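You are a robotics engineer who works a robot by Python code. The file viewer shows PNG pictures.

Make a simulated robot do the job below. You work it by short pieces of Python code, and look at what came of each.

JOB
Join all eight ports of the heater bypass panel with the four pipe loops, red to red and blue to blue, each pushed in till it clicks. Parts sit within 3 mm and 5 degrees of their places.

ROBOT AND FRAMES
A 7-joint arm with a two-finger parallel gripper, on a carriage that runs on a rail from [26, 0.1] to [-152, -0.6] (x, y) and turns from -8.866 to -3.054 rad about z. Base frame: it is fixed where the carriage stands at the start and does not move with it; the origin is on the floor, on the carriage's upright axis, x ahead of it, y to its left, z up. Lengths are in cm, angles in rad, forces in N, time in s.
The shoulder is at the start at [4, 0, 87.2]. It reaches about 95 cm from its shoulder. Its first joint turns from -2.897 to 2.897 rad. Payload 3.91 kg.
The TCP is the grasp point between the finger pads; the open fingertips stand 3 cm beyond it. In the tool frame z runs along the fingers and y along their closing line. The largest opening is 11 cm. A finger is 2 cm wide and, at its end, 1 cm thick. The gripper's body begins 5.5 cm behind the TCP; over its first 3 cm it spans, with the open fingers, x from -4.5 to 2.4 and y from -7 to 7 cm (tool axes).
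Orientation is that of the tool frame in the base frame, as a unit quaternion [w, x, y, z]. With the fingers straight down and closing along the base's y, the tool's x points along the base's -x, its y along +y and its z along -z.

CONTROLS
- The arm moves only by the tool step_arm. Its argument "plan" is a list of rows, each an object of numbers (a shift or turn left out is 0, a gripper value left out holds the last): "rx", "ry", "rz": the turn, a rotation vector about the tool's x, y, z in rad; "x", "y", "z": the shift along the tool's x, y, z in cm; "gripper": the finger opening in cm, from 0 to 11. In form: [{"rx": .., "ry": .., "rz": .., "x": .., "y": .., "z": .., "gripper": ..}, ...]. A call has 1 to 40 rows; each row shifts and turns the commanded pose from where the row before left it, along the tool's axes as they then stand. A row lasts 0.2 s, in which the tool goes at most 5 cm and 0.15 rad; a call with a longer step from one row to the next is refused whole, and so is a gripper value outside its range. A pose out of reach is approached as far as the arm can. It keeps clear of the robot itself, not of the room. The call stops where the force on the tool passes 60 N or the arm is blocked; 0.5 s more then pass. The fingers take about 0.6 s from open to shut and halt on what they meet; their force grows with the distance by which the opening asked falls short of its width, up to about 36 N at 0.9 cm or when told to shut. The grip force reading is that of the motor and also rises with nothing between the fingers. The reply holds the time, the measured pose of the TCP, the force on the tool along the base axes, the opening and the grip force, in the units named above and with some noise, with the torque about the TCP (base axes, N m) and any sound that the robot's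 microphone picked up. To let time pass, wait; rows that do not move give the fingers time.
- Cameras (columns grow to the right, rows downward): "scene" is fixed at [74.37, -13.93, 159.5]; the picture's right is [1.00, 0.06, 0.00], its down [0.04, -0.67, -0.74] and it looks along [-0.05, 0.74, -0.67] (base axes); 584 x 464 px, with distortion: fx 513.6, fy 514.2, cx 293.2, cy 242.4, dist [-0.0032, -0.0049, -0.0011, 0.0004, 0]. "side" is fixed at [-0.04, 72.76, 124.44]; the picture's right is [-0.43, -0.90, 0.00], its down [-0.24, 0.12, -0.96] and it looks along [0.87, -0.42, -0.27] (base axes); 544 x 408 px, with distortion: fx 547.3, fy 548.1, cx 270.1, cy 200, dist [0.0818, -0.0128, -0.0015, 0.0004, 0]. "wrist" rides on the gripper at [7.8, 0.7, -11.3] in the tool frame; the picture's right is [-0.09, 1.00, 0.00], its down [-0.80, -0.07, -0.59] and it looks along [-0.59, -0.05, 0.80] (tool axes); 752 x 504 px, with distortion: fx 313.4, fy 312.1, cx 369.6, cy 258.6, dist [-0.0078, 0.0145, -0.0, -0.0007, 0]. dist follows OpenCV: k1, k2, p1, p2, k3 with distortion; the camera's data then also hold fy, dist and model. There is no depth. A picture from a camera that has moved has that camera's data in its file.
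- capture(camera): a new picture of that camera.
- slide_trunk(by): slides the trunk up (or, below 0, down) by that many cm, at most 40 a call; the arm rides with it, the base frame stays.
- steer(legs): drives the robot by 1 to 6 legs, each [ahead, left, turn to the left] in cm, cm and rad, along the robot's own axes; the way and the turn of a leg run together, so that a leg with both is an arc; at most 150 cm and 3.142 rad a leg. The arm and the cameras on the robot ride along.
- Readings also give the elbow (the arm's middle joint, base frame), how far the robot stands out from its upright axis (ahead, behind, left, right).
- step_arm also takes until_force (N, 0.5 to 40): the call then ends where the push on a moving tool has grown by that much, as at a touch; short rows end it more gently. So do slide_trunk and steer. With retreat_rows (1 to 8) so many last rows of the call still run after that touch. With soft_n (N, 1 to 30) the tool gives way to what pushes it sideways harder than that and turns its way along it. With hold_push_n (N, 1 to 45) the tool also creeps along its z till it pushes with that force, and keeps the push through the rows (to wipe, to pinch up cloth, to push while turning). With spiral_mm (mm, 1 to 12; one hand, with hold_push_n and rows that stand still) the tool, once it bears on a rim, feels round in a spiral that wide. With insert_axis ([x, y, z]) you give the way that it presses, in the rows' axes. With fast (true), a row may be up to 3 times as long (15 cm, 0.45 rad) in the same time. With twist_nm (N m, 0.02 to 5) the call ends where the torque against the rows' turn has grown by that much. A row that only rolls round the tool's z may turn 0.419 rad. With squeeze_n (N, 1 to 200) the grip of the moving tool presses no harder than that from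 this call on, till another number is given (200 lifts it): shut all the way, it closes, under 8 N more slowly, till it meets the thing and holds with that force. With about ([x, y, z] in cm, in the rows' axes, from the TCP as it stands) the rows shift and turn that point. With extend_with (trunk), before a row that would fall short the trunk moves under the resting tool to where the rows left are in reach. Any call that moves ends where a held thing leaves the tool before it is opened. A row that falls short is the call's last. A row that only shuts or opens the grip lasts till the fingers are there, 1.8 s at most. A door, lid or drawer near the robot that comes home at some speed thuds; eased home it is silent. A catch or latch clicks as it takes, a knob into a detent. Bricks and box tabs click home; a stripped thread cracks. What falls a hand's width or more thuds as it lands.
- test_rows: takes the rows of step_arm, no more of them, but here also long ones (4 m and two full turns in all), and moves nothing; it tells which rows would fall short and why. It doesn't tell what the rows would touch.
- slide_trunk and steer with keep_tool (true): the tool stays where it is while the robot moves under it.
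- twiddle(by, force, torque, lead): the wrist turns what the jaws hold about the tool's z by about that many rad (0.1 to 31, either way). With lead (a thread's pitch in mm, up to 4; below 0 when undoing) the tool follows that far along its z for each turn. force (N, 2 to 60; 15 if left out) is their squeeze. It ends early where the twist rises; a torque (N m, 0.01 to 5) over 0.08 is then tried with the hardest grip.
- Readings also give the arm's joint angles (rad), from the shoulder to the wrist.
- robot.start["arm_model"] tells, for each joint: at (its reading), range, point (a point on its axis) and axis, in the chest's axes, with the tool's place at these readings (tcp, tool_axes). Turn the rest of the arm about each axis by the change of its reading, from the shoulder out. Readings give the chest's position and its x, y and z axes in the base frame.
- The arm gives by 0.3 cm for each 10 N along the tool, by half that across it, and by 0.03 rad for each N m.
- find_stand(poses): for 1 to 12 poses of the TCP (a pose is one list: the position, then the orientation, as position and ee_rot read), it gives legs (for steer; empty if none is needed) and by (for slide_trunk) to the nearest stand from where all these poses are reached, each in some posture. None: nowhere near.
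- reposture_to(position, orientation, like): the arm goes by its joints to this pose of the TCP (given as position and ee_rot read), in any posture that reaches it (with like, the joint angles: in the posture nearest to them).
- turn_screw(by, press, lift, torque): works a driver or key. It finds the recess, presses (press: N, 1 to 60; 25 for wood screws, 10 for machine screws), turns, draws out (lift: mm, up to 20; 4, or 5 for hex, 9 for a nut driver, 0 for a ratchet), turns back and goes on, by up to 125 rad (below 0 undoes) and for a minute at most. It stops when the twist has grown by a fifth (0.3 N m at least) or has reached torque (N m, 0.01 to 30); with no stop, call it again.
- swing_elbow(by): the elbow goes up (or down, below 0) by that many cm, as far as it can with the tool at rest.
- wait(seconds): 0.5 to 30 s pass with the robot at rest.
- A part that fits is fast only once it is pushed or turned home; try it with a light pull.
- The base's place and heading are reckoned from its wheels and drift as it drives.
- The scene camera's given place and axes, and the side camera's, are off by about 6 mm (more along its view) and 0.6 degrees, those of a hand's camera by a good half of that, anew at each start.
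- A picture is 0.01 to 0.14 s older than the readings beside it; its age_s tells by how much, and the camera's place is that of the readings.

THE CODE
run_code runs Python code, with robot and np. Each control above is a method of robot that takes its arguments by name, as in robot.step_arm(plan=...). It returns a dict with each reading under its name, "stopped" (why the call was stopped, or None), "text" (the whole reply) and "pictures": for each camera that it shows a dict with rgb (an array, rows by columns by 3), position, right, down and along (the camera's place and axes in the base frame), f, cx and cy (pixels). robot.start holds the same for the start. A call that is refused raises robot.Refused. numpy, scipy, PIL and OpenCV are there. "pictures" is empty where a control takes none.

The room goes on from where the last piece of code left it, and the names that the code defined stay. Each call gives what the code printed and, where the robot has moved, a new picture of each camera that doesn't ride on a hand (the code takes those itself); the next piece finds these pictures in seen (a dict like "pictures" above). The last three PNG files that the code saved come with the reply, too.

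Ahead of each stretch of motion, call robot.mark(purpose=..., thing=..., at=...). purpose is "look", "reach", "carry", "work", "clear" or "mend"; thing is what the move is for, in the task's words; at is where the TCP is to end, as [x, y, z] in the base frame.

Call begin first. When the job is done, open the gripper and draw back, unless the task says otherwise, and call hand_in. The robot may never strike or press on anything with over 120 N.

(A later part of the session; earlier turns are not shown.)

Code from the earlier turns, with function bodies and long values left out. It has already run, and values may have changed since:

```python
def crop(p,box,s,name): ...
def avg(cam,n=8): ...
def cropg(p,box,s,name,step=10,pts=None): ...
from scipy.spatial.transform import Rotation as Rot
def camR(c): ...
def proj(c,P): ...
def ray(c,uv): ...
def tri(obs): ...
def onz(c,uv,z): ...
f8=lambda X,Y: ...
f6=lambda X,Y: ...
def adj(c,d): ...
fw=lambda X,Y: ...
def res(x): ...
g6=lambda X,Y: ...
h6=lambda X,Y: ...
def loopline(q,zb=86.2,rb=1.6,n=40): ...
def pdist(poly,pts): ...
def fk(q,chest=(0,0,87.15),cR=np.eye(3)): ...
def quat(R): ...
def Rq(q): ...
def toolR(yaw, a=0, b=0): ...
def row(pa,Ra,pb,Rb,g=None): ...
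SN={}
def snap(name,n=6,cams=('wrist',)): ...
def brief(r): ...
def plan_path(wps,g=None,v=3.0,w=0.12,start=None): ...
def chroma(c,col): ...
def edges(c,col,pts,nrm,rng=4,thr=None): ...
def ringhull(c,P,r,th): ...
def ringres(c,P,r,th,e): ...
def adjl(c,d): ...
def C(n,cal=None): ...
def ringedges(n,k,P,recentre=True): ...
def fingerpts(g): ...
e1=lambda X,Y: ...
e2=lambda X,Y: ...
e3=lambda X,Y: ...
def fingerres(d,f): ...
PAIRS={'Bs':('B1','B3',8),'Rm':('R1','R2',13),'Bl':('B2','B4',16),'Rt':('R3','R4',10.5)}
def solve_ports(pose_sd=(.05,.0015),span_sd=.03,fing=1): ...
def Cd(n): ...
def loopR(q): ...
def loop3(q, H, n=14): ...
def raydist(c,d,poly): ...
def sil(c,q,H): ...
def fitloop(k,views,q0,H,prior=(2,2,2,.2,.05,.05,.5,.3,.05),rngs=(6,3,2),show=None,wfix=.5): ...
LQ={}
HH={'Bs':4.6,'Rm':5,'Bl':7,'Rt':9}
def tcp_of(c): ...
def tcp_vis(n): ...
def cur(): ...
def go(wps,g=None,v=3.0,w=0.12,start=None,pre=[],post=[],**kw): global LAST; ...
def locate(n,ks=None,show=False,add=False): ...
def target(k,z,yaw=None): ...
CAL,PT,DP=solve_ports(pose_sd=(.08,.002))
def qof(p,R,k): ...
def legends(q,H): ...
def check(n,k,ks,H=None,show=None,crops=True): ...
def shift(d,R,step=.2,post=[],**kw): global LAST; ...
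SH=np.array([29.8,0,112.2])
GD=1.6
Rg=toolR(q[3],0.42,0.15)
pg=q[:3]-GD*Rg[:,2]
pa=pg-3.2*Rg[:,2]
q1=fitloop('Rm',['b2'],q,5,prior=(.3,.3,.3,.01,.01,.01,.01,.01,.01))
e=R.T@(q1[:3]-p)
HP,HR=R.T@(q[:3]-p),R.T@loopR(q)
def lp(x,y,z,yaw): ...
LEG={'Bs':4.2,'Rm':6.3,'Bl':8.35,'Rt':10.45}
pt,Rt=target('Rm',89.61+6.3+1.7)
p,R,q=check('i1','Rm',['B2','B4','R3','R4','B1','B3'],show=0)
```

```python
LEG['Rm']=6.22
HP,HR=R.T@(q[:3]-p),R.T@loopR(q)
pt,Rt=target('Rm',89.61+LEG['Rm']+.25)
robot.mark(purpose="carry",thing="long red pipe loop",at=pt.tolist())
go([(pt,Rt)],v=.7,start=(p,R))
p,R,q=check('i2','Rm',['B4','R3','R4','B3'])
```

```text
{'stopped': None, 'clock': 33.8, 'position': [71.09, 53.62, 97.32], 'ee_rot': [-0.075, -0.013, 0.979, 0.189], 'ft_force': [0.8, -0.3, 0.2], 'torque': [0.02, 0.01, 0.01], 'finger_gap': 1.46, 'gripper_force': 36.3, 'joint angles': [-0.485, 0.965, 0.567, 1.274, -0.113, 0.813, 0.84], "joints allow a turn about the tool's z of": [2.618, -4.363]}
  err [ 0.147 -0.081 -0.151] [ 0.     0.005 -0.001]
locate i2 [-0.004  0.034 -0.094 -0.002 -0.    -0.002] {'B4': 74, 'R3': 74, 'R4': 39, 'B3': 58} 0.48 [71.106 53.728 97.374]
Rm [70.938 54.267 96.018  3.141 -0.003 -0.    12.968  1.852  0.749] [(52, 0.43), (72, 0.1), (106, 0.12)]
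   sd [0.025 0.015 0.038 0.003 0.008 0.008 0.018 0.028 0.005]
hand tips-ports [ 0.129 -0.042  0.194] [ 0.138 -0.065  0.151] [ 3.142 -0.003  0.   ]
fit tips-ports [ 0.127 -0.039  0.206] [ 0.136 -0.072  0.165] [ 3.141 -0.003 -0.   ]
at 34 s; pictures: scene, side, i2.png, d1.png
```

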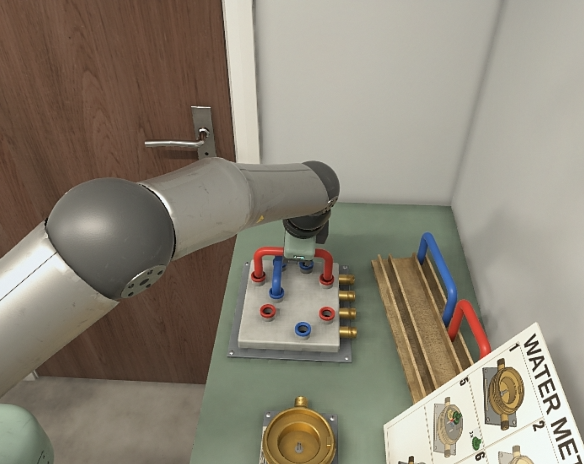

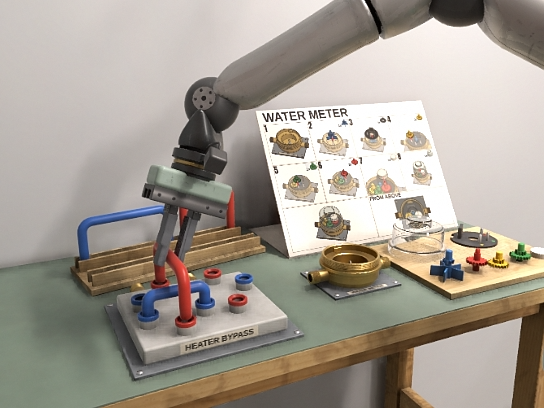

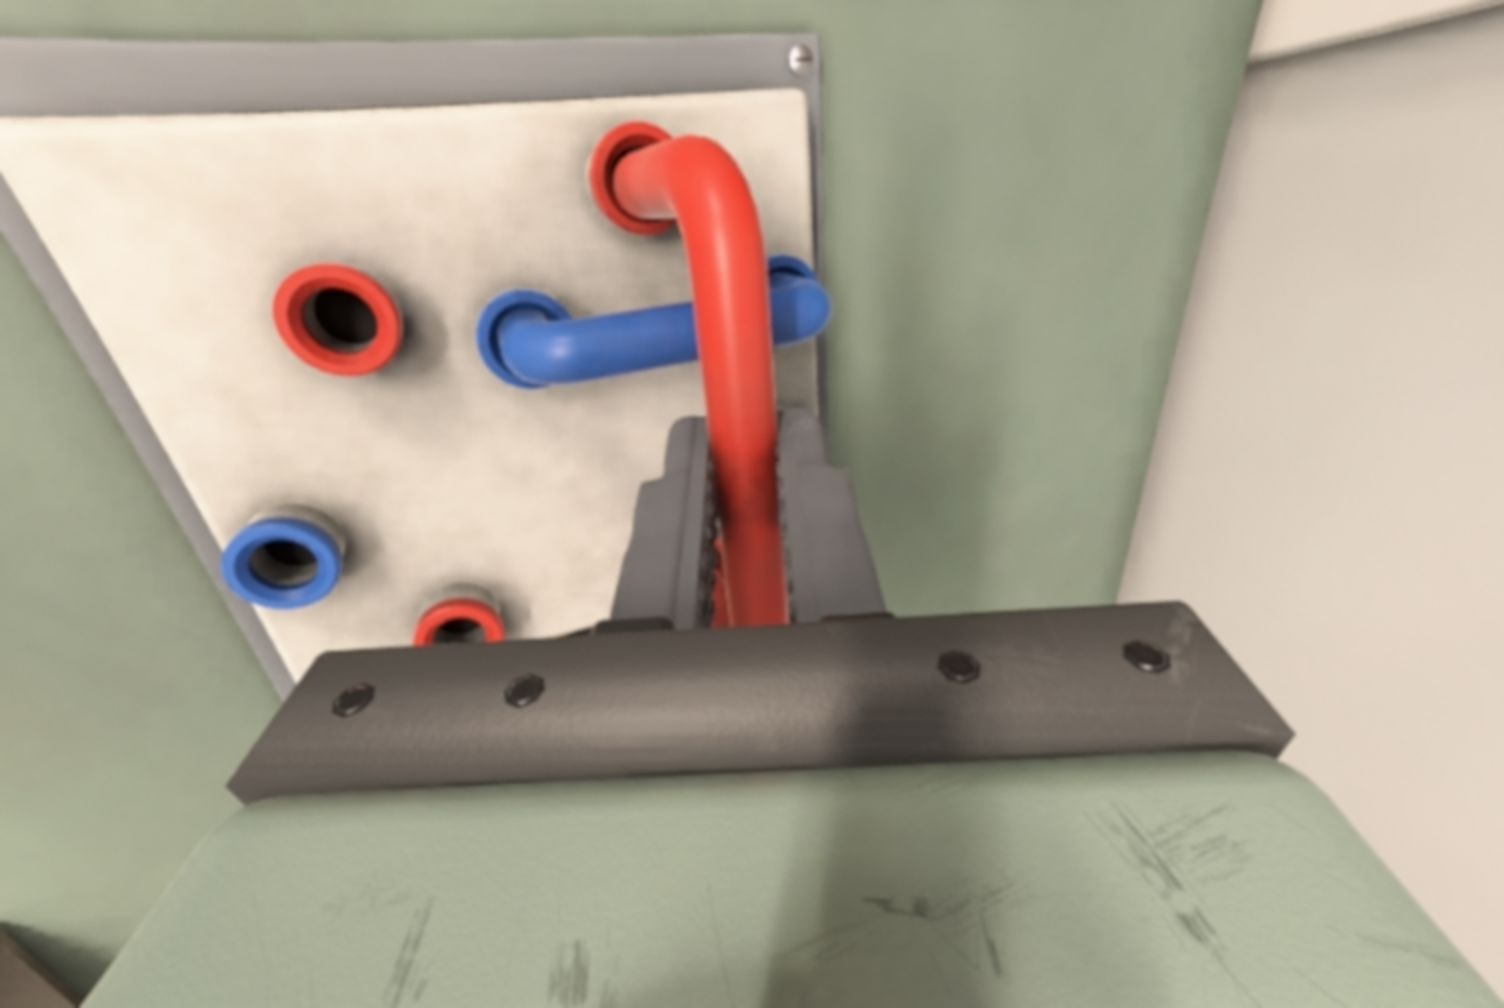

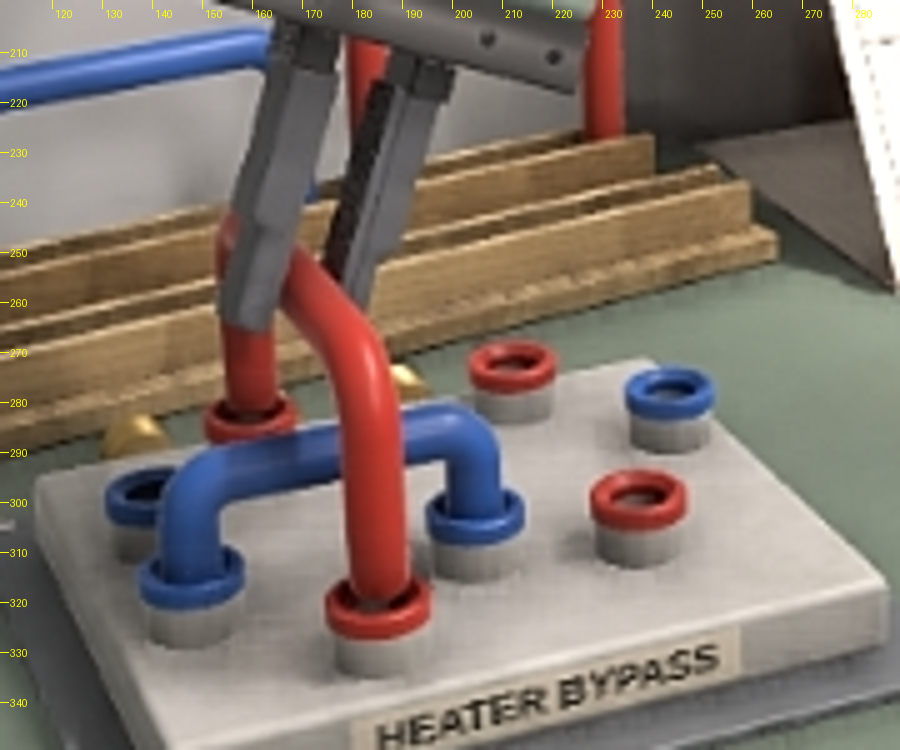

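```python
def rowsof(ds,R):
    out=[]
    for d in ds:
        t=R.T@np.array(d,float); out.append(dict(x=float(t[0]),y=float(t[1]),z=float(t[2])))
    return out
robot.mark(purpose="work",thing="long red pipe loop",at=(p+[-.13,.05,-1.8]).tolist())
LAST=robot.step_arm(plan=rowsof([[-.12,.05,-.1]]+[[0,0,-.24]]*12,R),until_force=28);brief(LAST)
p,R,q=check('i3','Rm',['B4','R3','R4','B3'])
```

```text
{'stopped': None, 'clock': 36.7, 'position': [71.01, 53.68, 95.51], 'ee_rot': [-0.075, -0.014, 0.978, 0.194], 'ft_force': [-0.8, 0.8, 19.3], 'torque': [0.08, 0.13, 0.1], 'finger_gap': 1.46, 'gripper_force': 35.7, 'joint angles': [-0.485, 0.991, 0.564, 1.283, -0.113, 0.775, 0.826], "joints allow a turn about the tool's z of": [2.793, -4.363], 'heard': 'snap'}
locate i3 [ 0.039  0.014  0.014 -0.002 -0.    -0.   ] {'B4': 65, 'R3': 74, 'B3': 56} 0.45 [70.975 53.768 95.519]
Rm [70.817 54.309 94.198 -3.138 -0.007 -0.02  12.969  1.852  0.747] [(43, 0.44), (65, 0.09), (107, 0.18)]
   sd [0.032 0.018 0.043 0.005 0.01  0.012 0.018 0.029 0.005]
hand tips-ports [-0.004  0.033 -1.658] [ 0.006  0.041 -1.699] [-3.139 -0.003 -0.006]
fit tips-ports [-0.016  0.098 -1.591] [-0.008  0.117 -1.676] [-3.138 -0.007 -0.02 ]
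at 37 s; pictures: scene, side, i3.png, d1.png
```

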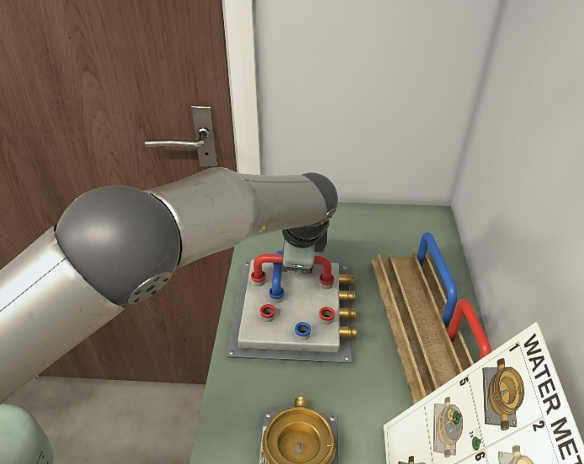

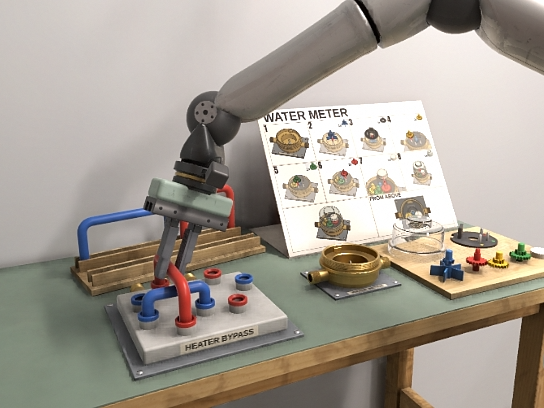

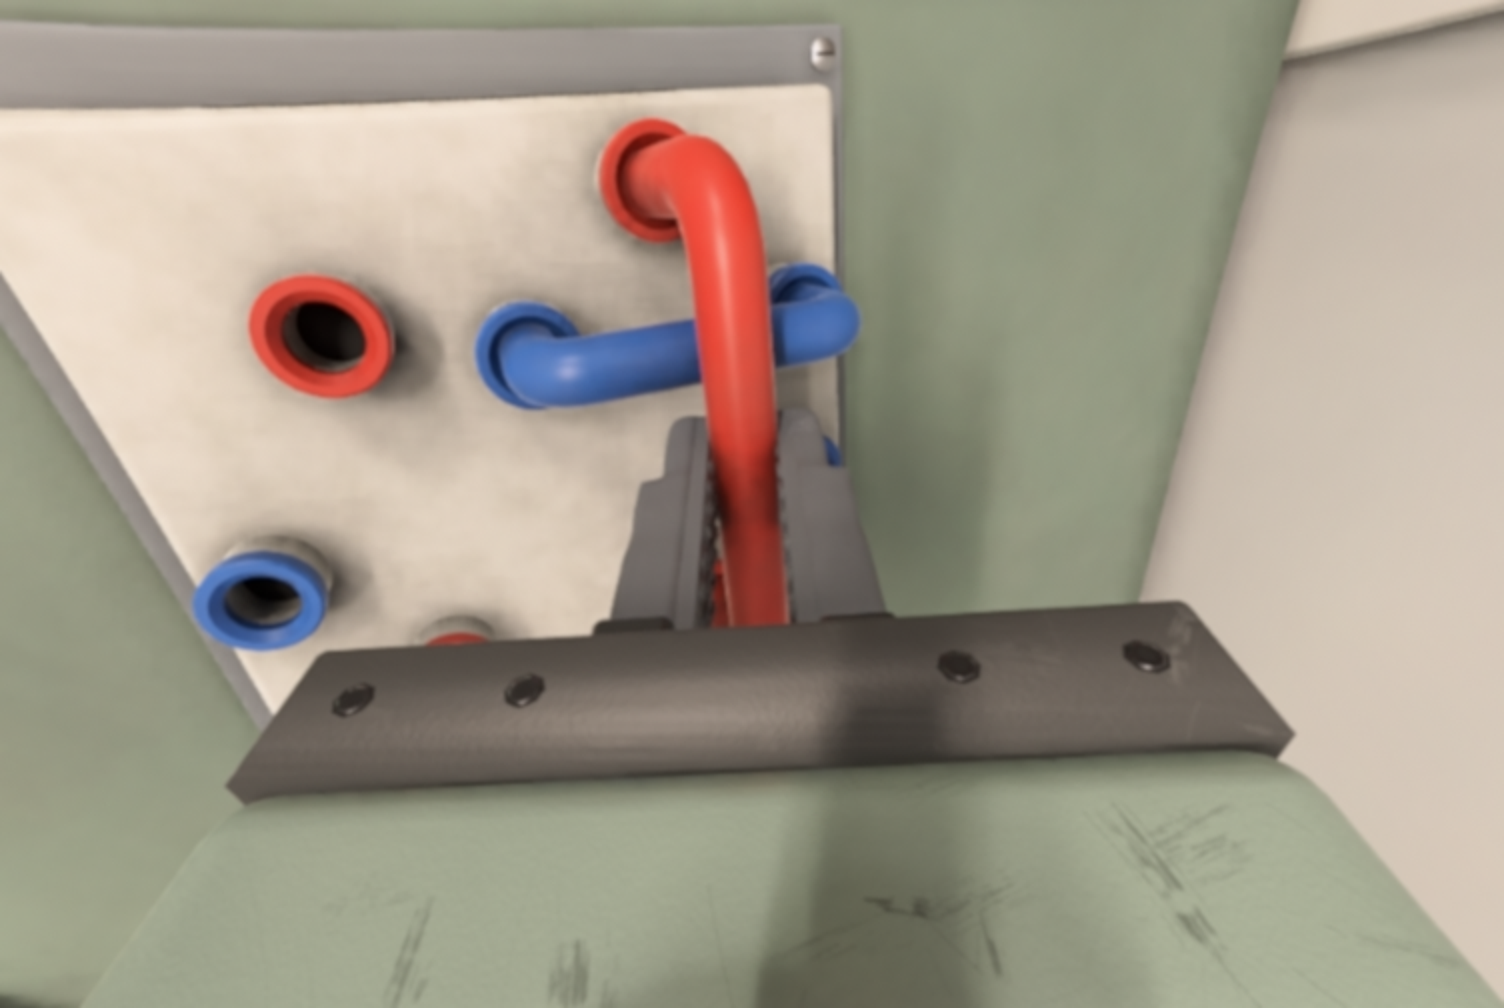

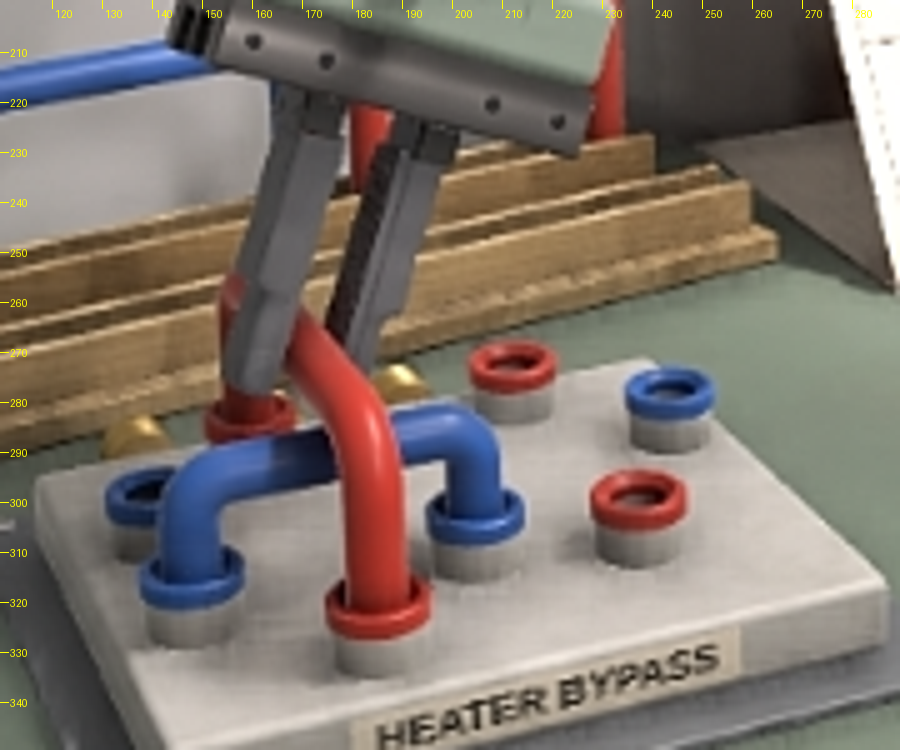

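```python
robot.mark(purpose="work",thing="long red pipe loop",at=p.tolist())
r=shift([0,0,1.5],R,step=.3,post=[{},{}])
p,R,q=check('i4','Rm',['B4','R3','R4','B3'],crops=False)
def placed(k,z):
    a,b,l=PAIRS[k];d=PT[a]-PT[b];return np.r_[(PT[a]+PT[b])[:2]/2,z,np.arctan2(d[1],d[0]),0,0,LQ[k][6:]]
OB={'Bs':loop3(placed('Bs',92.18),3),'Rm':loop3(placed('Rm',94.2),5),'Rt':loop3(LQ['Rt'],9)}
def clear(p,R,g,obs):
    boxes={'f-':([-1,-g/2-1,0],[1,-g/2,3]),'f+':([-1,g/2,0],[1,g/2+1,3]),'F-':([-1.1,-g/2-1.6,-5.5],[1.1,-g/2,.3]),'F+':([-1.1,g/2,-5.5],[1.1,g/2+1.6,.3]),'body':([-4.5,-7,-12],[2.4,7,-5.5]),'wr':([-5.5,-5.5,-26],[5.5,5.5,-12]),'cam':([5,-3,-16],[11,4,-9.5])}
    out={}
    for k,P in obs.items():
        X=(P-p)@R; d={n:np.linalg.norm(np.maximum(0,np.maximum(np.array(lo)-X,X-np.array(hi))),axis=1).min()-.75 for n,(lo,hi) in boxes.items()}
        n=min(d,key=d.get);out[k]=(n,round(float(d[n]),2))
    return out
for a_,b_ in [(.6,.3),(.62,.35),(.65,.3),(.7,.2),(.75,.15),(.7,.3),(.85,0)]:
    q=LQ['Bl'];Rg=toolR(q[3],a_,b_);pg=q[:3]-GD*Rg[:,2]
    qq=placed('Bl',96.25);R2=toolR(qq[3],a_,b_);p2=qq[:3]-GD*R2[:,2]
    print(a_,b_,np.linalg.norm(pg-20.5*Rg[:,2]-SH).round(2),clear(pg,Rg,3.6,OB),clear(p2,R2,2.8,OB))
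```

```text
{'stopped': None, 'clock': 38.2, 'position': [71.15, 53.62, 95.98], 'ee_rot': [-0.075, -0.013, 0.979, 0.189], 'ft_force': [-0.8, -0.5, -0.2], 'mean force': [-1.21, -0.08, -1.45], 'torque': [0.01, 0.03, -0.02], 'finger_gap': 1.46, 'gripper_force': 36.0, 'joint angles': [-0.49, 0.983, 0.559, 1.276, -0.112, 0.796, 0.833], "joints allow a turn about the tool's z of": [2.618, -4.363], 'heard': 'pop'}
locate i4 [-0.034 -0.019 -0.14  -0.001 -0.001 -0.001] {'B4': 69, 'R3': 74, 'R4': 22, 'B3': 57} 0.5 [71.058 53.793 96.104]
Rm [70.888 54.329 94.749  3.143 -0.008 -0.008 12.964  1.852  0.749] [(44, 0.35), (73, 0.09), (106, 0.17)]
   sd [0.028 0.016 0.037 0.004 0.009 0.01  0.018 0.029 0.005]
hand tips-ports [ 0.063 -0.002 -1.061] [ 0.072 -0.025 -1.135] [ 3.141 -0.006  0.004]
fit tips-ports [ 0.043  0.061 -1.028] [ 0.052  0.054 -1.138] [ 3.143 -0.008 -0.008]
0.6 0.3 73.55 {'Bs': ('body', 18.3), 'Rm': ('body', 10.26), 'Rt': ('body', 6.0)} {'Bs': ('F-', 3.4), 'Rm': ('f-', 2.07), 'Rt': ('f+', 23.01)}
0.62 0.35 72.91 {'Bs': ('body', 18.17), 'Rm': ('body', 10.25), 'Rt': ('body', 5.6)} {'Bs': ('F-', 3.37), 'Rm': ('f-', 2.02), 'Rt': ('f+', 23.02)}
0.65 0.3 72.81 {'Bs': ('body', 17.65), 'Rm': ('body', 9.83), 'Rt': ('body', 6.02)} {'Bs': ('F-', 3.26), 'Rm': ('f-', 2.07), 'Rt': ('f+', 23.02)}
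0.7 0.2 72.92 {'Bs': ('body', 16.82), 'Rm': ('body', 9.02), 'Rt': ('body', 6.88)} {'Bs': ('F-', 3.09), 'Rm': ('f-', 2.18), 'Rt': ('f+', 23.04)}
0.75 0.15 72.73 {'Bs': ('body', 16.14), 'Rm': ('body', 8.28), 'Rt': ('body', 7.33)} {'Bs': ('F-', 2.96), 'Rm': ('f-', 2.24), 'Rt': ('f+', 23.08)}
0.7 0.3 72.11 {'Bs': ('body', 17.04), 'Rm': ('body', 9.38), 'Rt': ('body', 6.05)} {'Bs': ('F-', 3.13), 'Rm': ('f-', 2.07), 'Rt': ('f+', 23.04)}
0.85 0 73.26 {'Bs': ('wr', 14.59), 'Rm': ('body', 6.68), 'Rt': ('body', 8.64)} {'Bs': ('F-', 2.74), 'Rm': ('body', 2.33), 'Rt': ('f+', 23.22)}
at 38 s; pictures: scene, side, i4.png
```

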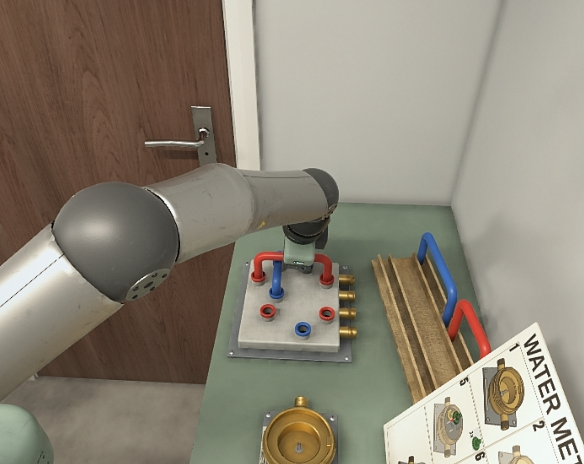

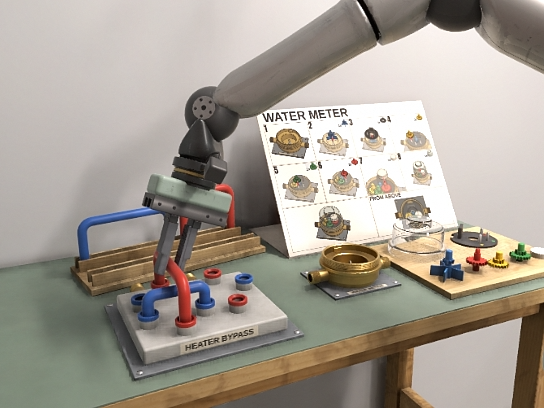

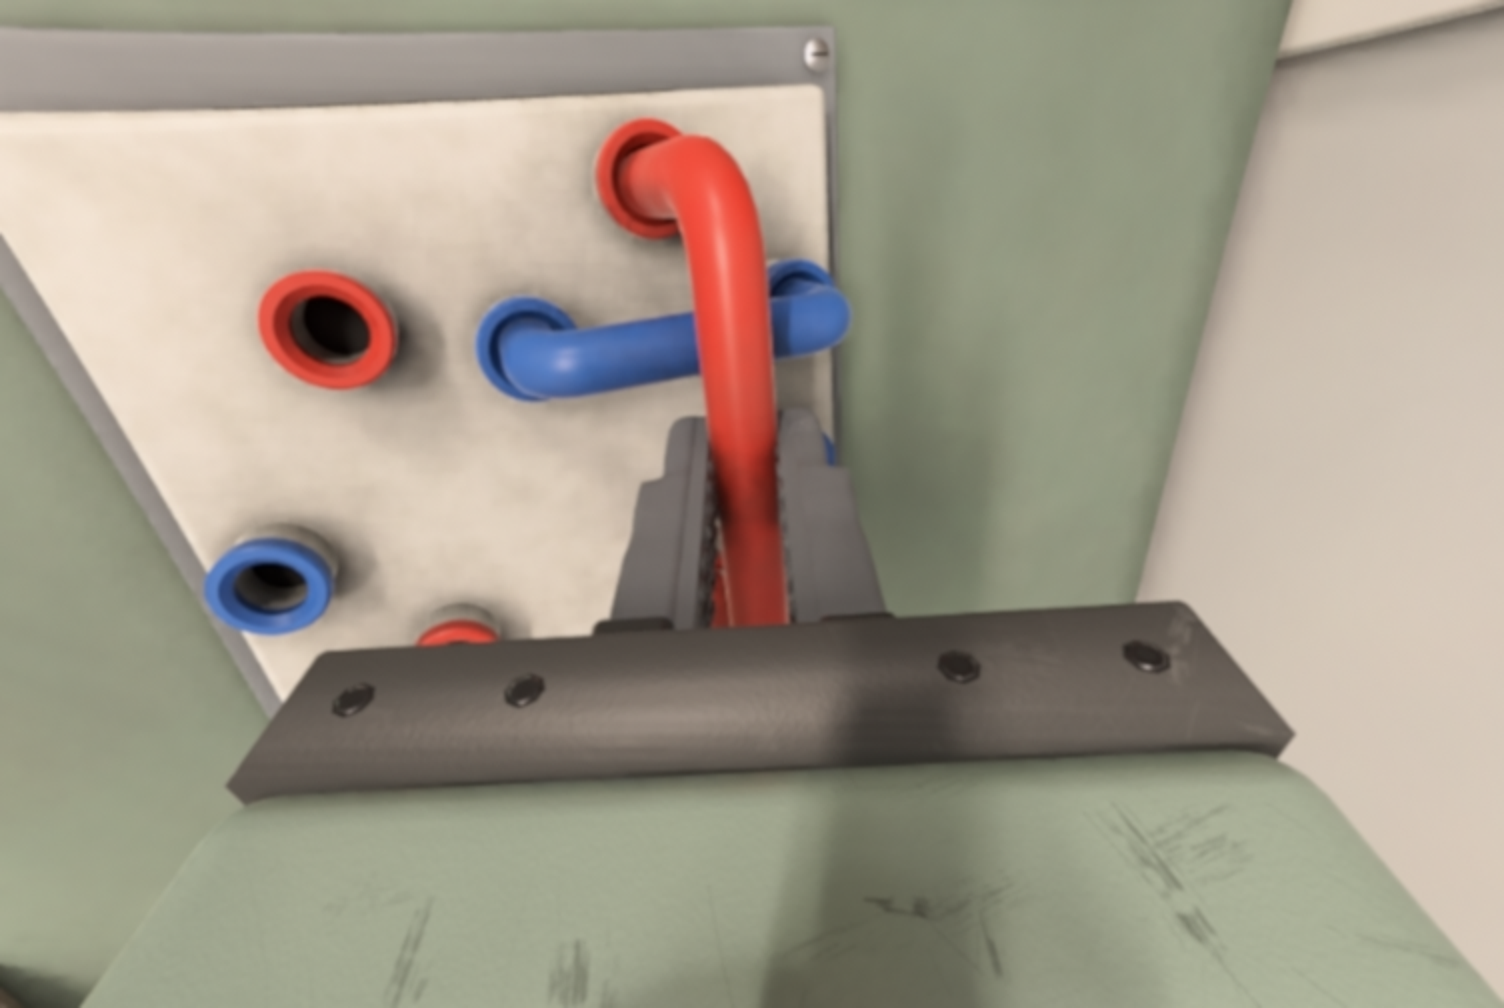

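```python
robot.mark(purpose="mend",thing="long red pipe loop",at=(p+[0,0,1.7]).tolist())
r=shift([-.05,0,1.7],R,step=.45)
p,R,q=check('i5','Rm',['B4','R3','R4','B3'],crops=False)
pt,Rt=target('Rm',94.2);print(pt-p)
```

```text
{'stopped': None, 'clock': 39.3, 'position': [71.07, 53.61, 97.78], 'ee_rot': [-0.075, -0.012, 0.979, 0.19], 'ft_force': [-0.1, -0.5, 0.2], 'torque': [0.01, -0.03, 0.01], 'finger_gap': 1.46, 'gripper_force': 36.3, 'joint angles': [-0.489, 0.956, 0.562, 1.276, -0.105, 0.817, 0.838], "joints allow a turn about the tool's z of": [2.618, -4.363]}
locate i5 [ 0.028 -0.011 -0.102 -0.002 -0.001 -0.   ] {'B4': 74, 'R3': 74, 'R4': 43, 'B3': 58} 0.47 [71.022 53.714 97.647]
Rm [70.857 54.248 96.308 -3.141 -0.003 -0.013 12.968  1.852  0.749] [(48, 0.33), (74, 0.12), (105, 0.12)]
   sd [0.025 0.016 0.038 0.003 0.008 0.007 0.018 0.028 0.005]
hand tips-ports [ 0.049 -0.061  0.463] [ 0.058 -0.081  0.428] [-3.141 -0.003  0.001]
fit tips-ports [0.048 0.016 0.494] [ 0.058 -0.     0.459] [-3.141 -0.003 -0.013]
[-0.073  0.066 -2.077]
at 39 s; pictures: scene, side, i5.png
```

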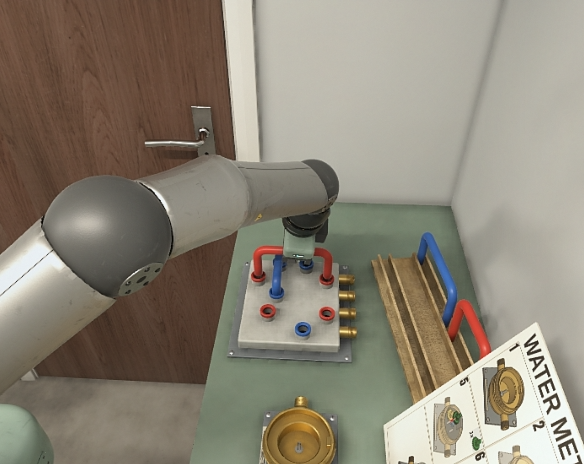

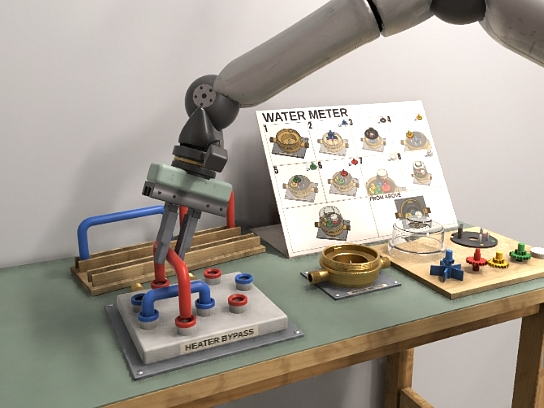

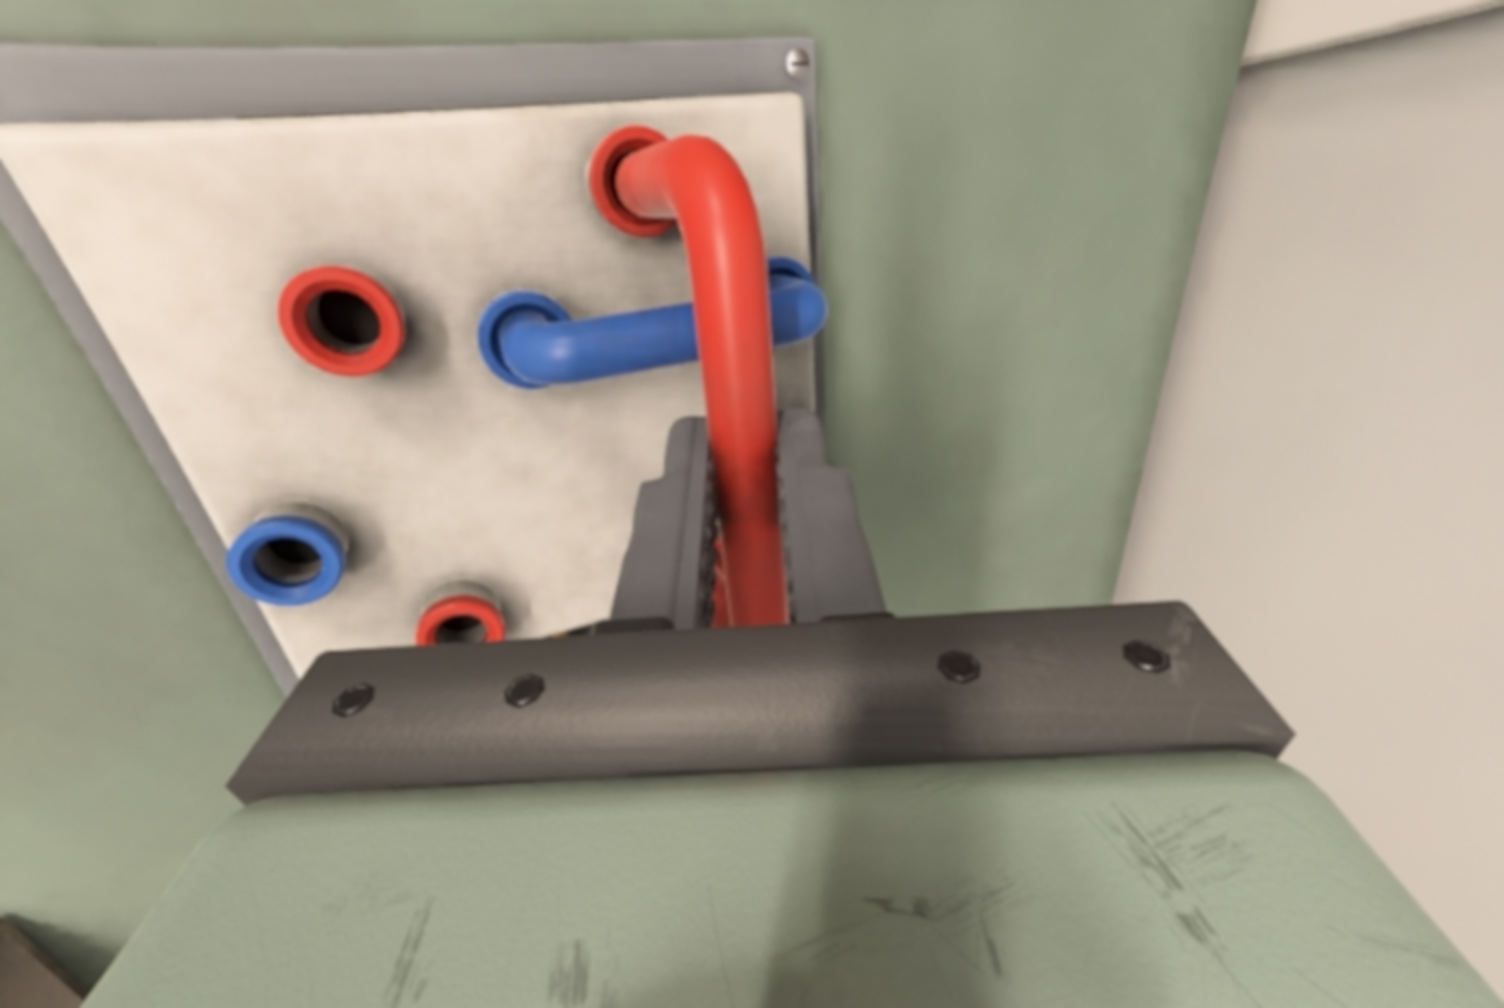

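```python
robot.mark(purpose="work",thing="long red pipe loop",at=pt.tolist())
r=shift([-.07,.03,-2.3],R,step=.3,until_force=28)
p,R,q=check('i6','Rm',['B4','R3','R4','B3'],crops=False)
r=shift([0,0,-1.4],R,step=.24,until_force=32)
p,R,q=check('i7','Rm',['B4','R3','R4','B3'],crops=False)
import os
os.remove('i6.png')
```

```text
{'stopped': None, 'clock': 41.3, 'position': [70.95, 53.69, 95.61], 'ee_rot': [-0.074, -0.013, 0.979, 0.189], 'ft_force': [0.2, -0.6, 4.3], 'torque': [-0.06, 0.06, 0.04], 'finger_gap': 1.46, 'gripper_force': 36.2, 'joint angles': [-0.494, 0.986, 0.552, 1.281, -0.108, 0.784, 0.829], "joints allow a turn about the tool's z of": [2.618, -4.363]}
locate i6 [ 0.038  0.041 -0.036 -0.002 -0.001 -0.001] {'B4': 66, 'R3': 74, 'B3': 56} 0.46 [70.947 53.818 95.652]
Rm [70.785 54.354 94.302 -3.142 -0.004 -0.014 12.968  1.851  0.748] [(45, 0.46), (64, 0.14), (105, 0.18)]
   sd [0.032 0.018 0.043 0.004 0.01  0.012 0.018 0.029 0.005]
hand tips-ports [-0.021  0.048 -1.536] [-0.012  0.029 -1.562] [-3.141 -0.002  0.   ]
fit tips-ports [-0.034  0.129 -1.501] [-0.025  0.107 -1.558] [-3.142 -0.004 -0.014]
{'stopped': None, 'clock': 42.8, 'position': [70.94, 53.71, 95.54], 'ee_rot': [-0.071, -0.013, 0.978, 0.196], 'ft_force': [1.1, -3.4, 30.4], 'torque': [0.13, 0.03, 0.08], 'finger_gap': 1.46, 'gripper_force': 35.8, 'joint angles': [-0.489, 0.99, 0.557, 1.29, -0.105, 0.763, 0.819], "joints allow a turn about the tool's z of": [2.793, -4.363], 'heard': 'snap'}
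locate i7 [ 0.059 -0.012 -0.089 -0.001 -0.001 -0.001] {'B4': 64, 'R3': 74, 'B3': 56} 0.45 [70.954 53.753 95.53 ]
Rm [70.803 54.306 94.207 -3.14  -0.003 -0.022 12.969  1.85   0.747] [(46, 0.47), (66, 0.14), (106, 0.18)]
   sd [0.031 0.019 0.043 0.005 0.01  0.012 0.018 0.029 0.005]
hand tips-ports [ 0.023  0.092 -1.682] [ 0.032  0.074 -1.644] [-3.141  0.003 -0.014]
fit tips-ports [-0.008  0.122 -1.604] [ 0.001  0.119 -1.644] [-3.14  -0.003 -0.022]
at 43 s; pictures: scene, side, i7.png
```

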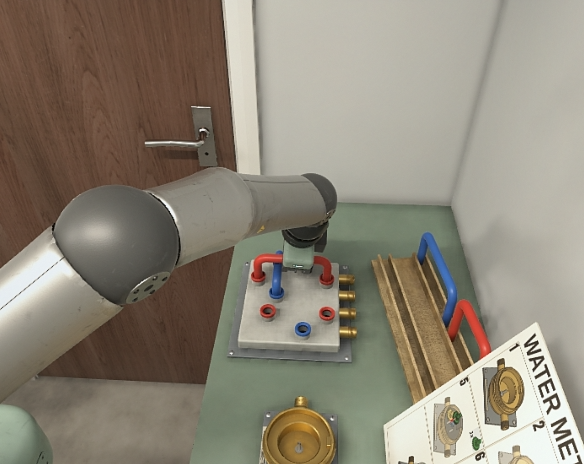

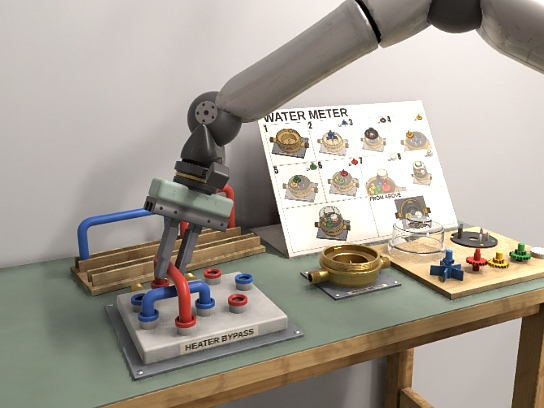

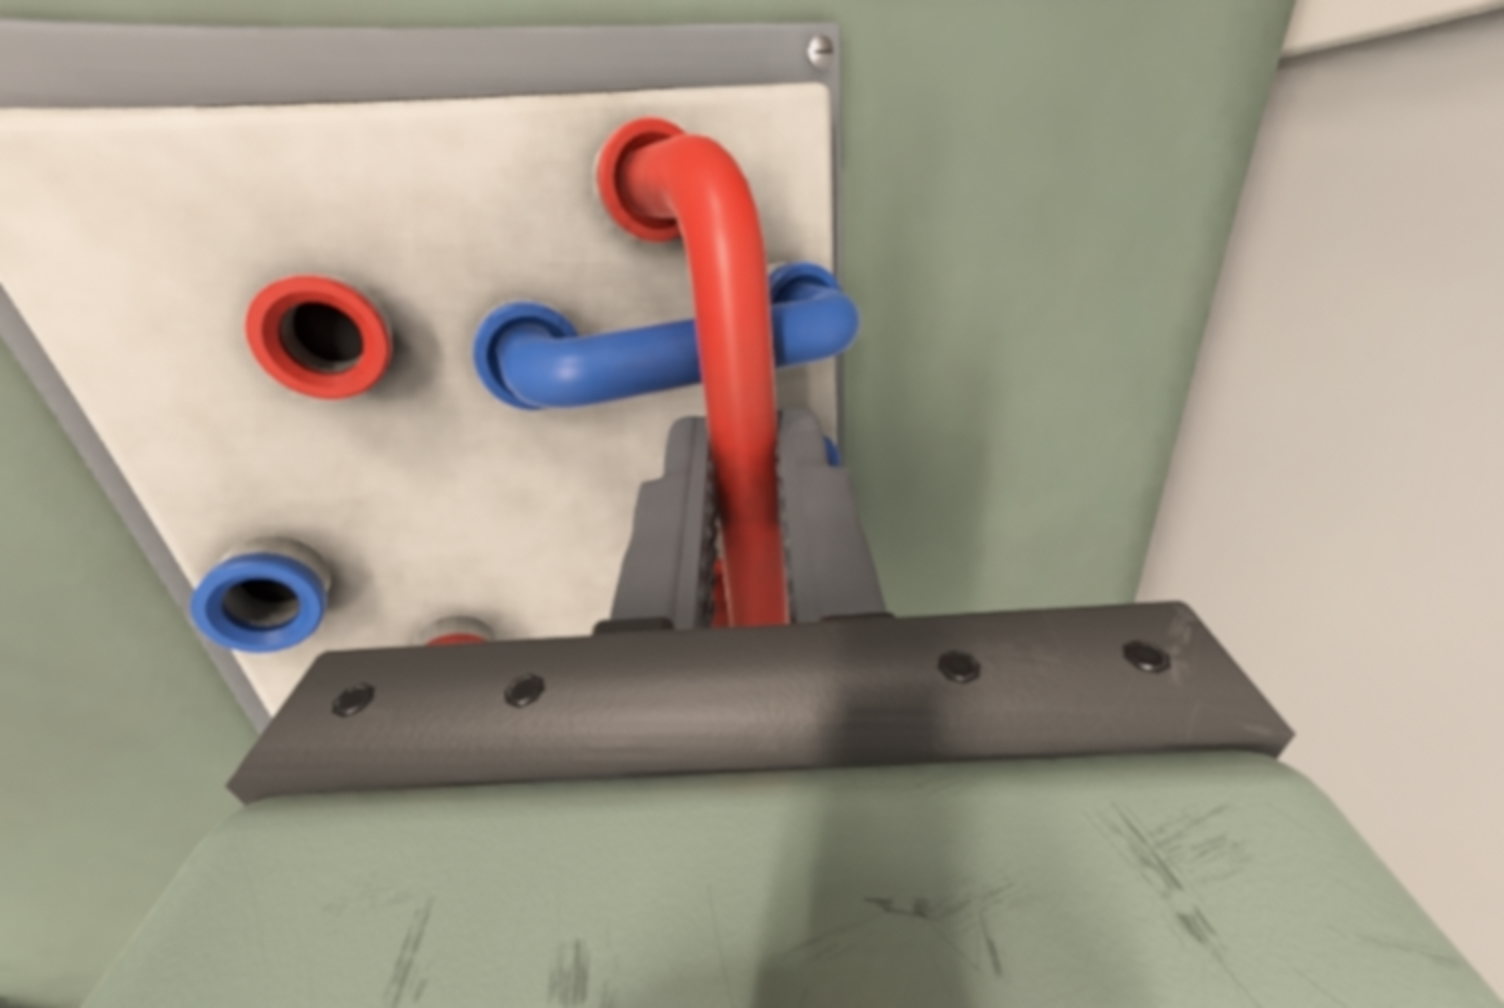

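```python
def pulltest(R,first,goal):
    r=shift([0,0,first],R,step=.35,post=[{},{}])
    for i in range(4):
        fz=r['mean force'][2]
        if r.get('heard') or fz<-goal+1: break
        r=shift([0,0,min(.2 if fz<-2 else .4,(fz+goal)/22)],R,step=.4,post=[{},{}])
    return r
robot.mark(purpose="work",thing="long red pipe loop",at=p.tolist())
r=pulltest(R,1.6,13)
p,R,q=check('i8','Rm',['B4','R3','R4','B3'],crops=False)
```

```text
{'stopped': None, 'clock': 44.3, 'position': [70.95, 53.73, 95.55], 'ee_rot': [-0.072, -0.013, 0.979, 0.193], 'ft_force': [3.3, 0.2, -1.0], 'mean force': [3.38, 0.14, -1.35], 'torque': [0.23, -0.09, 0.05], 'finger_gap': 1.46, 'gripper_force': 36.0, 'joint angles': [-0.492, 0.983, 0.552, 1.292, -0.105, 0.77, 0.824], "joints allow a turn about the tool's z of": [2.618, -4.363]}
{'stopped': None, 'clock': 45.0, 'position': [70.97, 53.54, 96.05], 'ee_rot': [-0.073, -0.013, 0.979, 0.19], 'ft_force': [0.8, 1.1, -0.7], 'mean force': [0.98, 0.73, -1.1], 'torque': [0.11, -0.08, 0.07], 'finger_gap': 1.46, 'gripper_force': 36.3, 'joint angles': [-0.492, 0.976, 0.552, 1.288, -0.103, 0.784, 0.827], "joints allow a turn about the tool's z of": [2.618, -4.363], 'heard': 'pop'}
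locate i8 [ 0.015 -0.091 -0.093 -0.002  0.     0.   ] {'B4': 67, 'R3': 74, 'R4': 20, 'B3': 56} 0.42 [70.912 53.747 96.098]
Rm [70.748 54.286 94.75  -3.14  -0.002 -0.011 12.968  1.852  0.75 ] [(42, 0.34), (73, 0.1), (104, 0.18)]
   sd [0.029 0.016 0.038 0.004 0.009 0.01  0.018 0.028 0.005]
hand tips-ports [-0.036 -0.022 -1.108] [-0.027 -0.031 -1.098] [-3.141  0.001 -0.001]
fit tips-ports [-0.055  0.031 -1.071] [-0.046  0.036 -1.093] [-3.14  -0.002 -0.011]
at 45 s; pictures: scene, side, i8.png
```

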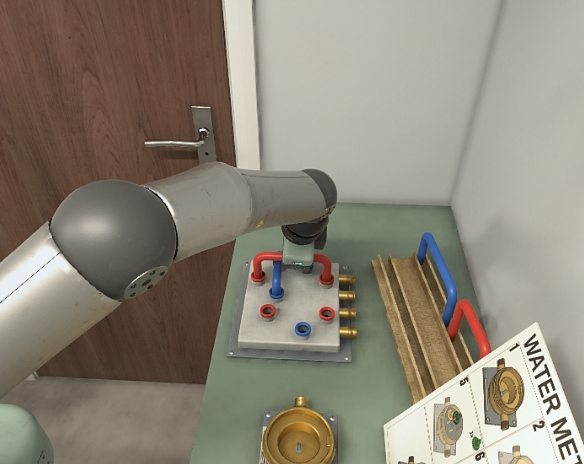

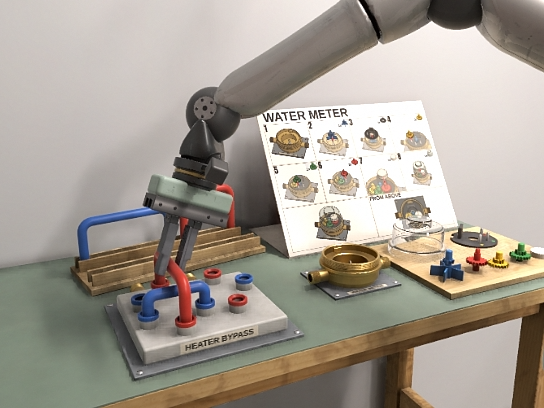

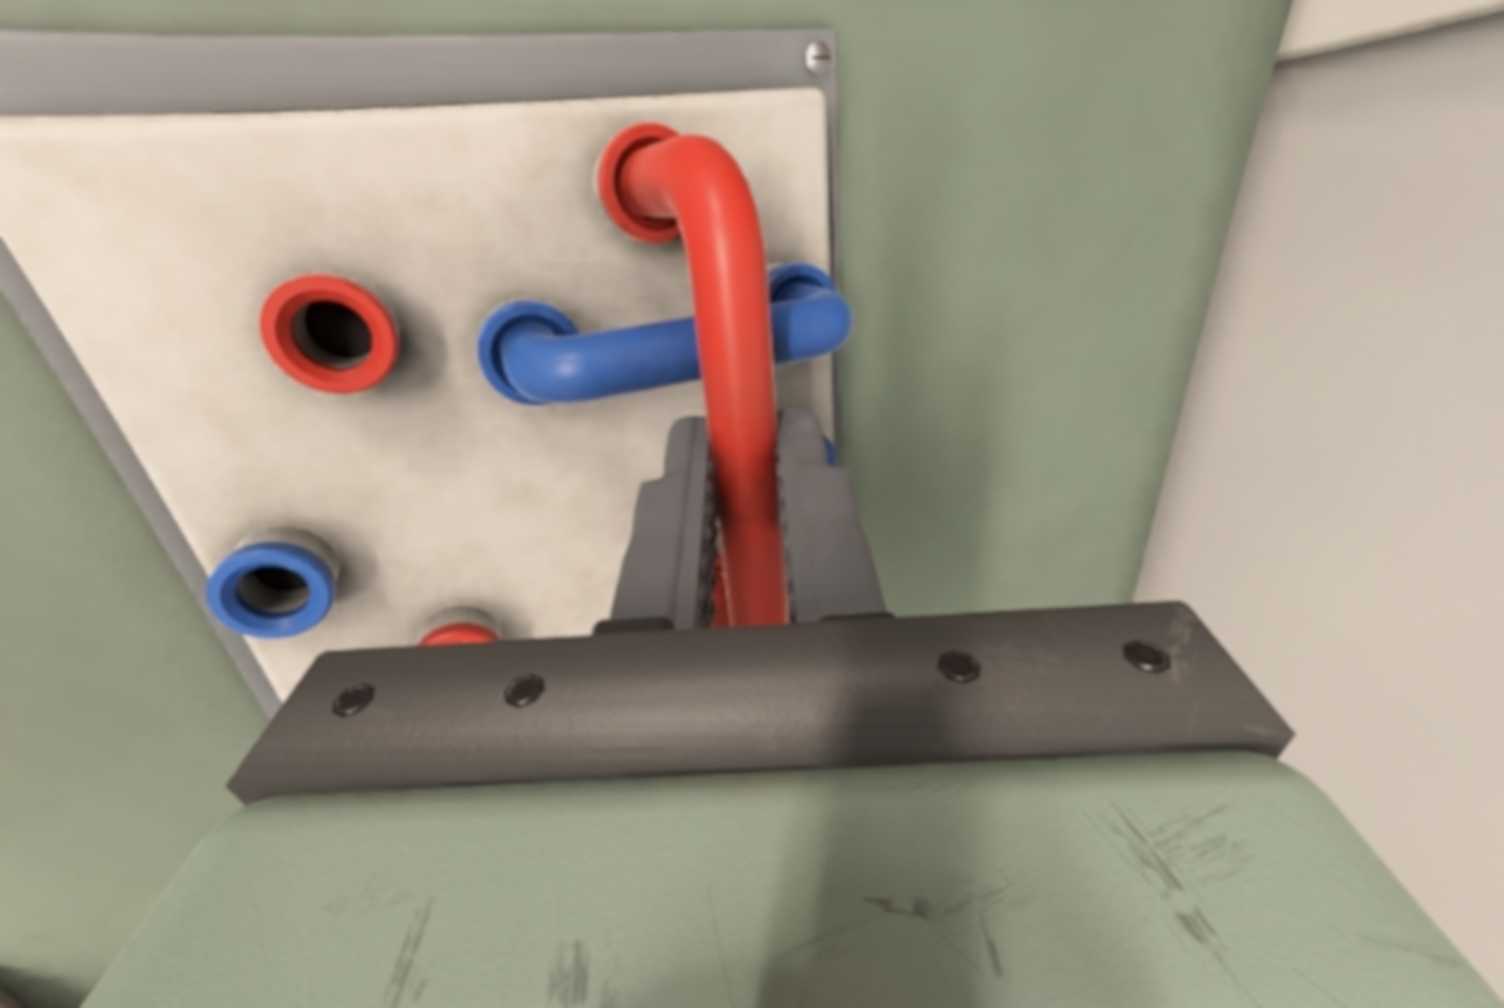

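```python
robot.mark(purpose="mend",thing="long red pipe loop",at=(p+[0,0,1.7]).tolist())
r=shift([.05,0,1.8],R,step=.45)
p,R,q=check('i9','Rm',['B4','R3','R4','B3'],crops=False)
pt,Rt=target('Rm',94.2);d=pt-p;print(d)
assert np.abs(d[:2]).max()<.2
robot.mark(purpose="work",thing="long red pipe loop",at=pt.tolist())
LAST=robot.step_arm(plan=rowsof([[d[0]*.7,d[1]*.5,-.2]]+[[0,0,(d[2]-1.15+.2)/12]]*12,R),until_force=30);brief(LAST)
p,R,q=check('i10','Rm',['B4','R3','R4','B3'],crops=False)
def pulltest(R,goal=4.6):
    r=shift([0,0,LAST['ft_force'][2]/22],R,step=.35,post=[{},{}])
    for i in range(5):
        fz=r['mean force'][2]
        if r.get('heard') or fz<-goal+.8: break
        r=shift([0,0,min(.15,(fz+goal)/24)],R,step=.4,post=[{},{}])
    return r
if LAST.get('heard'):
    r=pulltest(R)
    p,R,q=check('i11','Rm',['B4','R3','R4','B3'],crops=False)
os.remove('i9.png');os.remove('i10.png')
```

```text
{'stopped': None, 'clock': 46.3, 'position': [70.86, 53.73, 97.82], 'ee_rot': [-0.074, -0.013, 0.979, 0.188], 'ft_force': [-0.6, 0.0, 0.1], 'torque': [0.02, 0.01, -0.01], 'finger_gap': 1.46, 'gripper_force': 35.8, 'joint angles': [-0.494, 0.953, 0.553, 1.278, -0.096, 0.817, 0.834], "joints allow a turn about the tool's z of": [2.618, -4.363]}
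locate i9 [-0.001 -0.033 -0.019 -0.001  0.    -0.001] {'B4': 72, 'R3': 74, 'R4': 39, 'B3': 57} 0.45 [70.881 53.79  97.712]
Rm [70.718 54.316 96.386  3.143 -0.007 -0.013 12.969  1.852  0.749] [(51, 0.33), (70, 0.12), (107, 0.12)]
   sd [0.026 0.016 0.038 0.003 0.008 0.008 0.018 0.028 0.005]
hand tips-ports [-0.098  0.015  0.533] [-0.089 -0.009  0.488] [ 3.141 -0.003  0.001]
fit tips-ports [-0.12   0.077  0.602] [-0.111  0.068  0.506] [ 3.143 -0.007 -0.013]
[ 0.068 -0.011 -2.143]
{'stopped': None, 'clock': 49.2, 'position': [71.0, 53.72, 95.63], 'ee_rot': [-0.073, -0.013, 0.978, 0.194], 'ft_force': [-3.5, -0.3, 21.8], 'torque': [0.06, 0.04, -0.01], 'finger_gap': 1.46, 'gripper_force': 36.3, 'joint angles': [-0.494, 0.99, 0.548, 1.283, -0.096, 0.773, 0.813], "joints allow a turn about the tool's z of": [2.793, -4.363], 'heard': 'snap'}
locate i10 [ 0.075 -0.03  -0.101 -0.001 -0.001 -0.001] {'B4': 65, 'R3': 74, 'B3': 56} 0.46 [70.97  53.766 95.511]
Rm [70.818 54.303 94.205 -3.139 -0.006 -0.021 12.968  1.851  0.748] [(42, 0.35), (67, 0.17), (106, 0.17)]
   sd [0.032 0.018 0.042 0.005 0.011 0.012 0.018 0.029 0.005]
hand tips-ports [ 0.013  0.044 -1.684] [ 0.022  0.042 -1.689] [-3.14  -0.    -0.007]
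fit tips-ports [-0.01   0.105 -1.589] [-0.001  0.118 -1.663] [-3.139 -0.006 -0.021]
{'stopped': None, 'clock': 50.3, 'position': [71.0, 53.72, 95.63], 'ee_rot': [-0.073, -0.014, 0.978, 0.193], 'ft_force': [-0.4, 2.8, 2.3], 'mean force': [-0.49, 1.54, 2.1], 'torque': [0.26, -0.04, 0.06], 'finger_gap': 1.46, 'gripper_force': 36.3, 'joint angles': [-0.494, 0.983, 0.546, 1.29, -0.094, 0.771, 0.815], "joints allow a turn about the tool's z of": [2.618, -4.363]}
{'stopped': None, 'clock': 51.0, 'position': [71.0, 53.73, 95.63], 'ee_rot': [-0.075, -0.014, 0.978, 0.192], 'ft_force': [-1.0, 0.1, 0.1], 'mean force': [-0.75, 0.31, 0.22], 'torque': [0.21, -0.09, 0.11], 'finger_gap': 1.46, 'gripper_force': 36.3, 'joint angles': [-0.494, 0.984, 0.546, 1.286, -0.096, 0.775, 0.815], "joints allow a turn about the tool's z of": [2.618, -4.363]}
{'stopped': None, 'clock': 51.7, 'position': [71.0, 53.74, 95.64], 'ee_rot': [-0.074, -0.014, 0.979, 0.188], 'ft_force': [-0.1, -0.7, -5.6], 'mean force': [-0.1, -1.05, -5.29], 'torque': [0.17, -0.05, 0.04], 'finger_gap': 1.46, 'gripper_force': 36.0, 'joint angles': [-0.499, 0.983, 0.541, 1.283, -0.098, 0.782, 0.82], "joints allow a turn about the tool's z of": [2.618, -4.363]}
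locate i11 [-0.021 -0.106 -0.101  0.    -0.001 -0.002] {'B4': 61, 'R3': 74, 'B3': 56} 0.4 [70.987 53.802 95.506]
Rm [70.828 54.316 94.205 -3.14  -0.008 -0.014 12.966  1.852  0.747] [(43, 0.34), (66, 0.12), (106, 0.17)]
   sd [0.032 0.018 0.043 0.004 0.01  0.012 0.018 0.029 0.005]
hand tips-ports [ 0.012 -0.001 -1.677] [ 0.021 -0.009 -1.716] [-3.141 -0.003  0.004]
fit tips-ports [-0.012  0.083 -1.576] [-0.003  0.078 -1.676] [-3.14  -0.008 -0.014]
at 52 s; pictures: scene, side, i11.png
```

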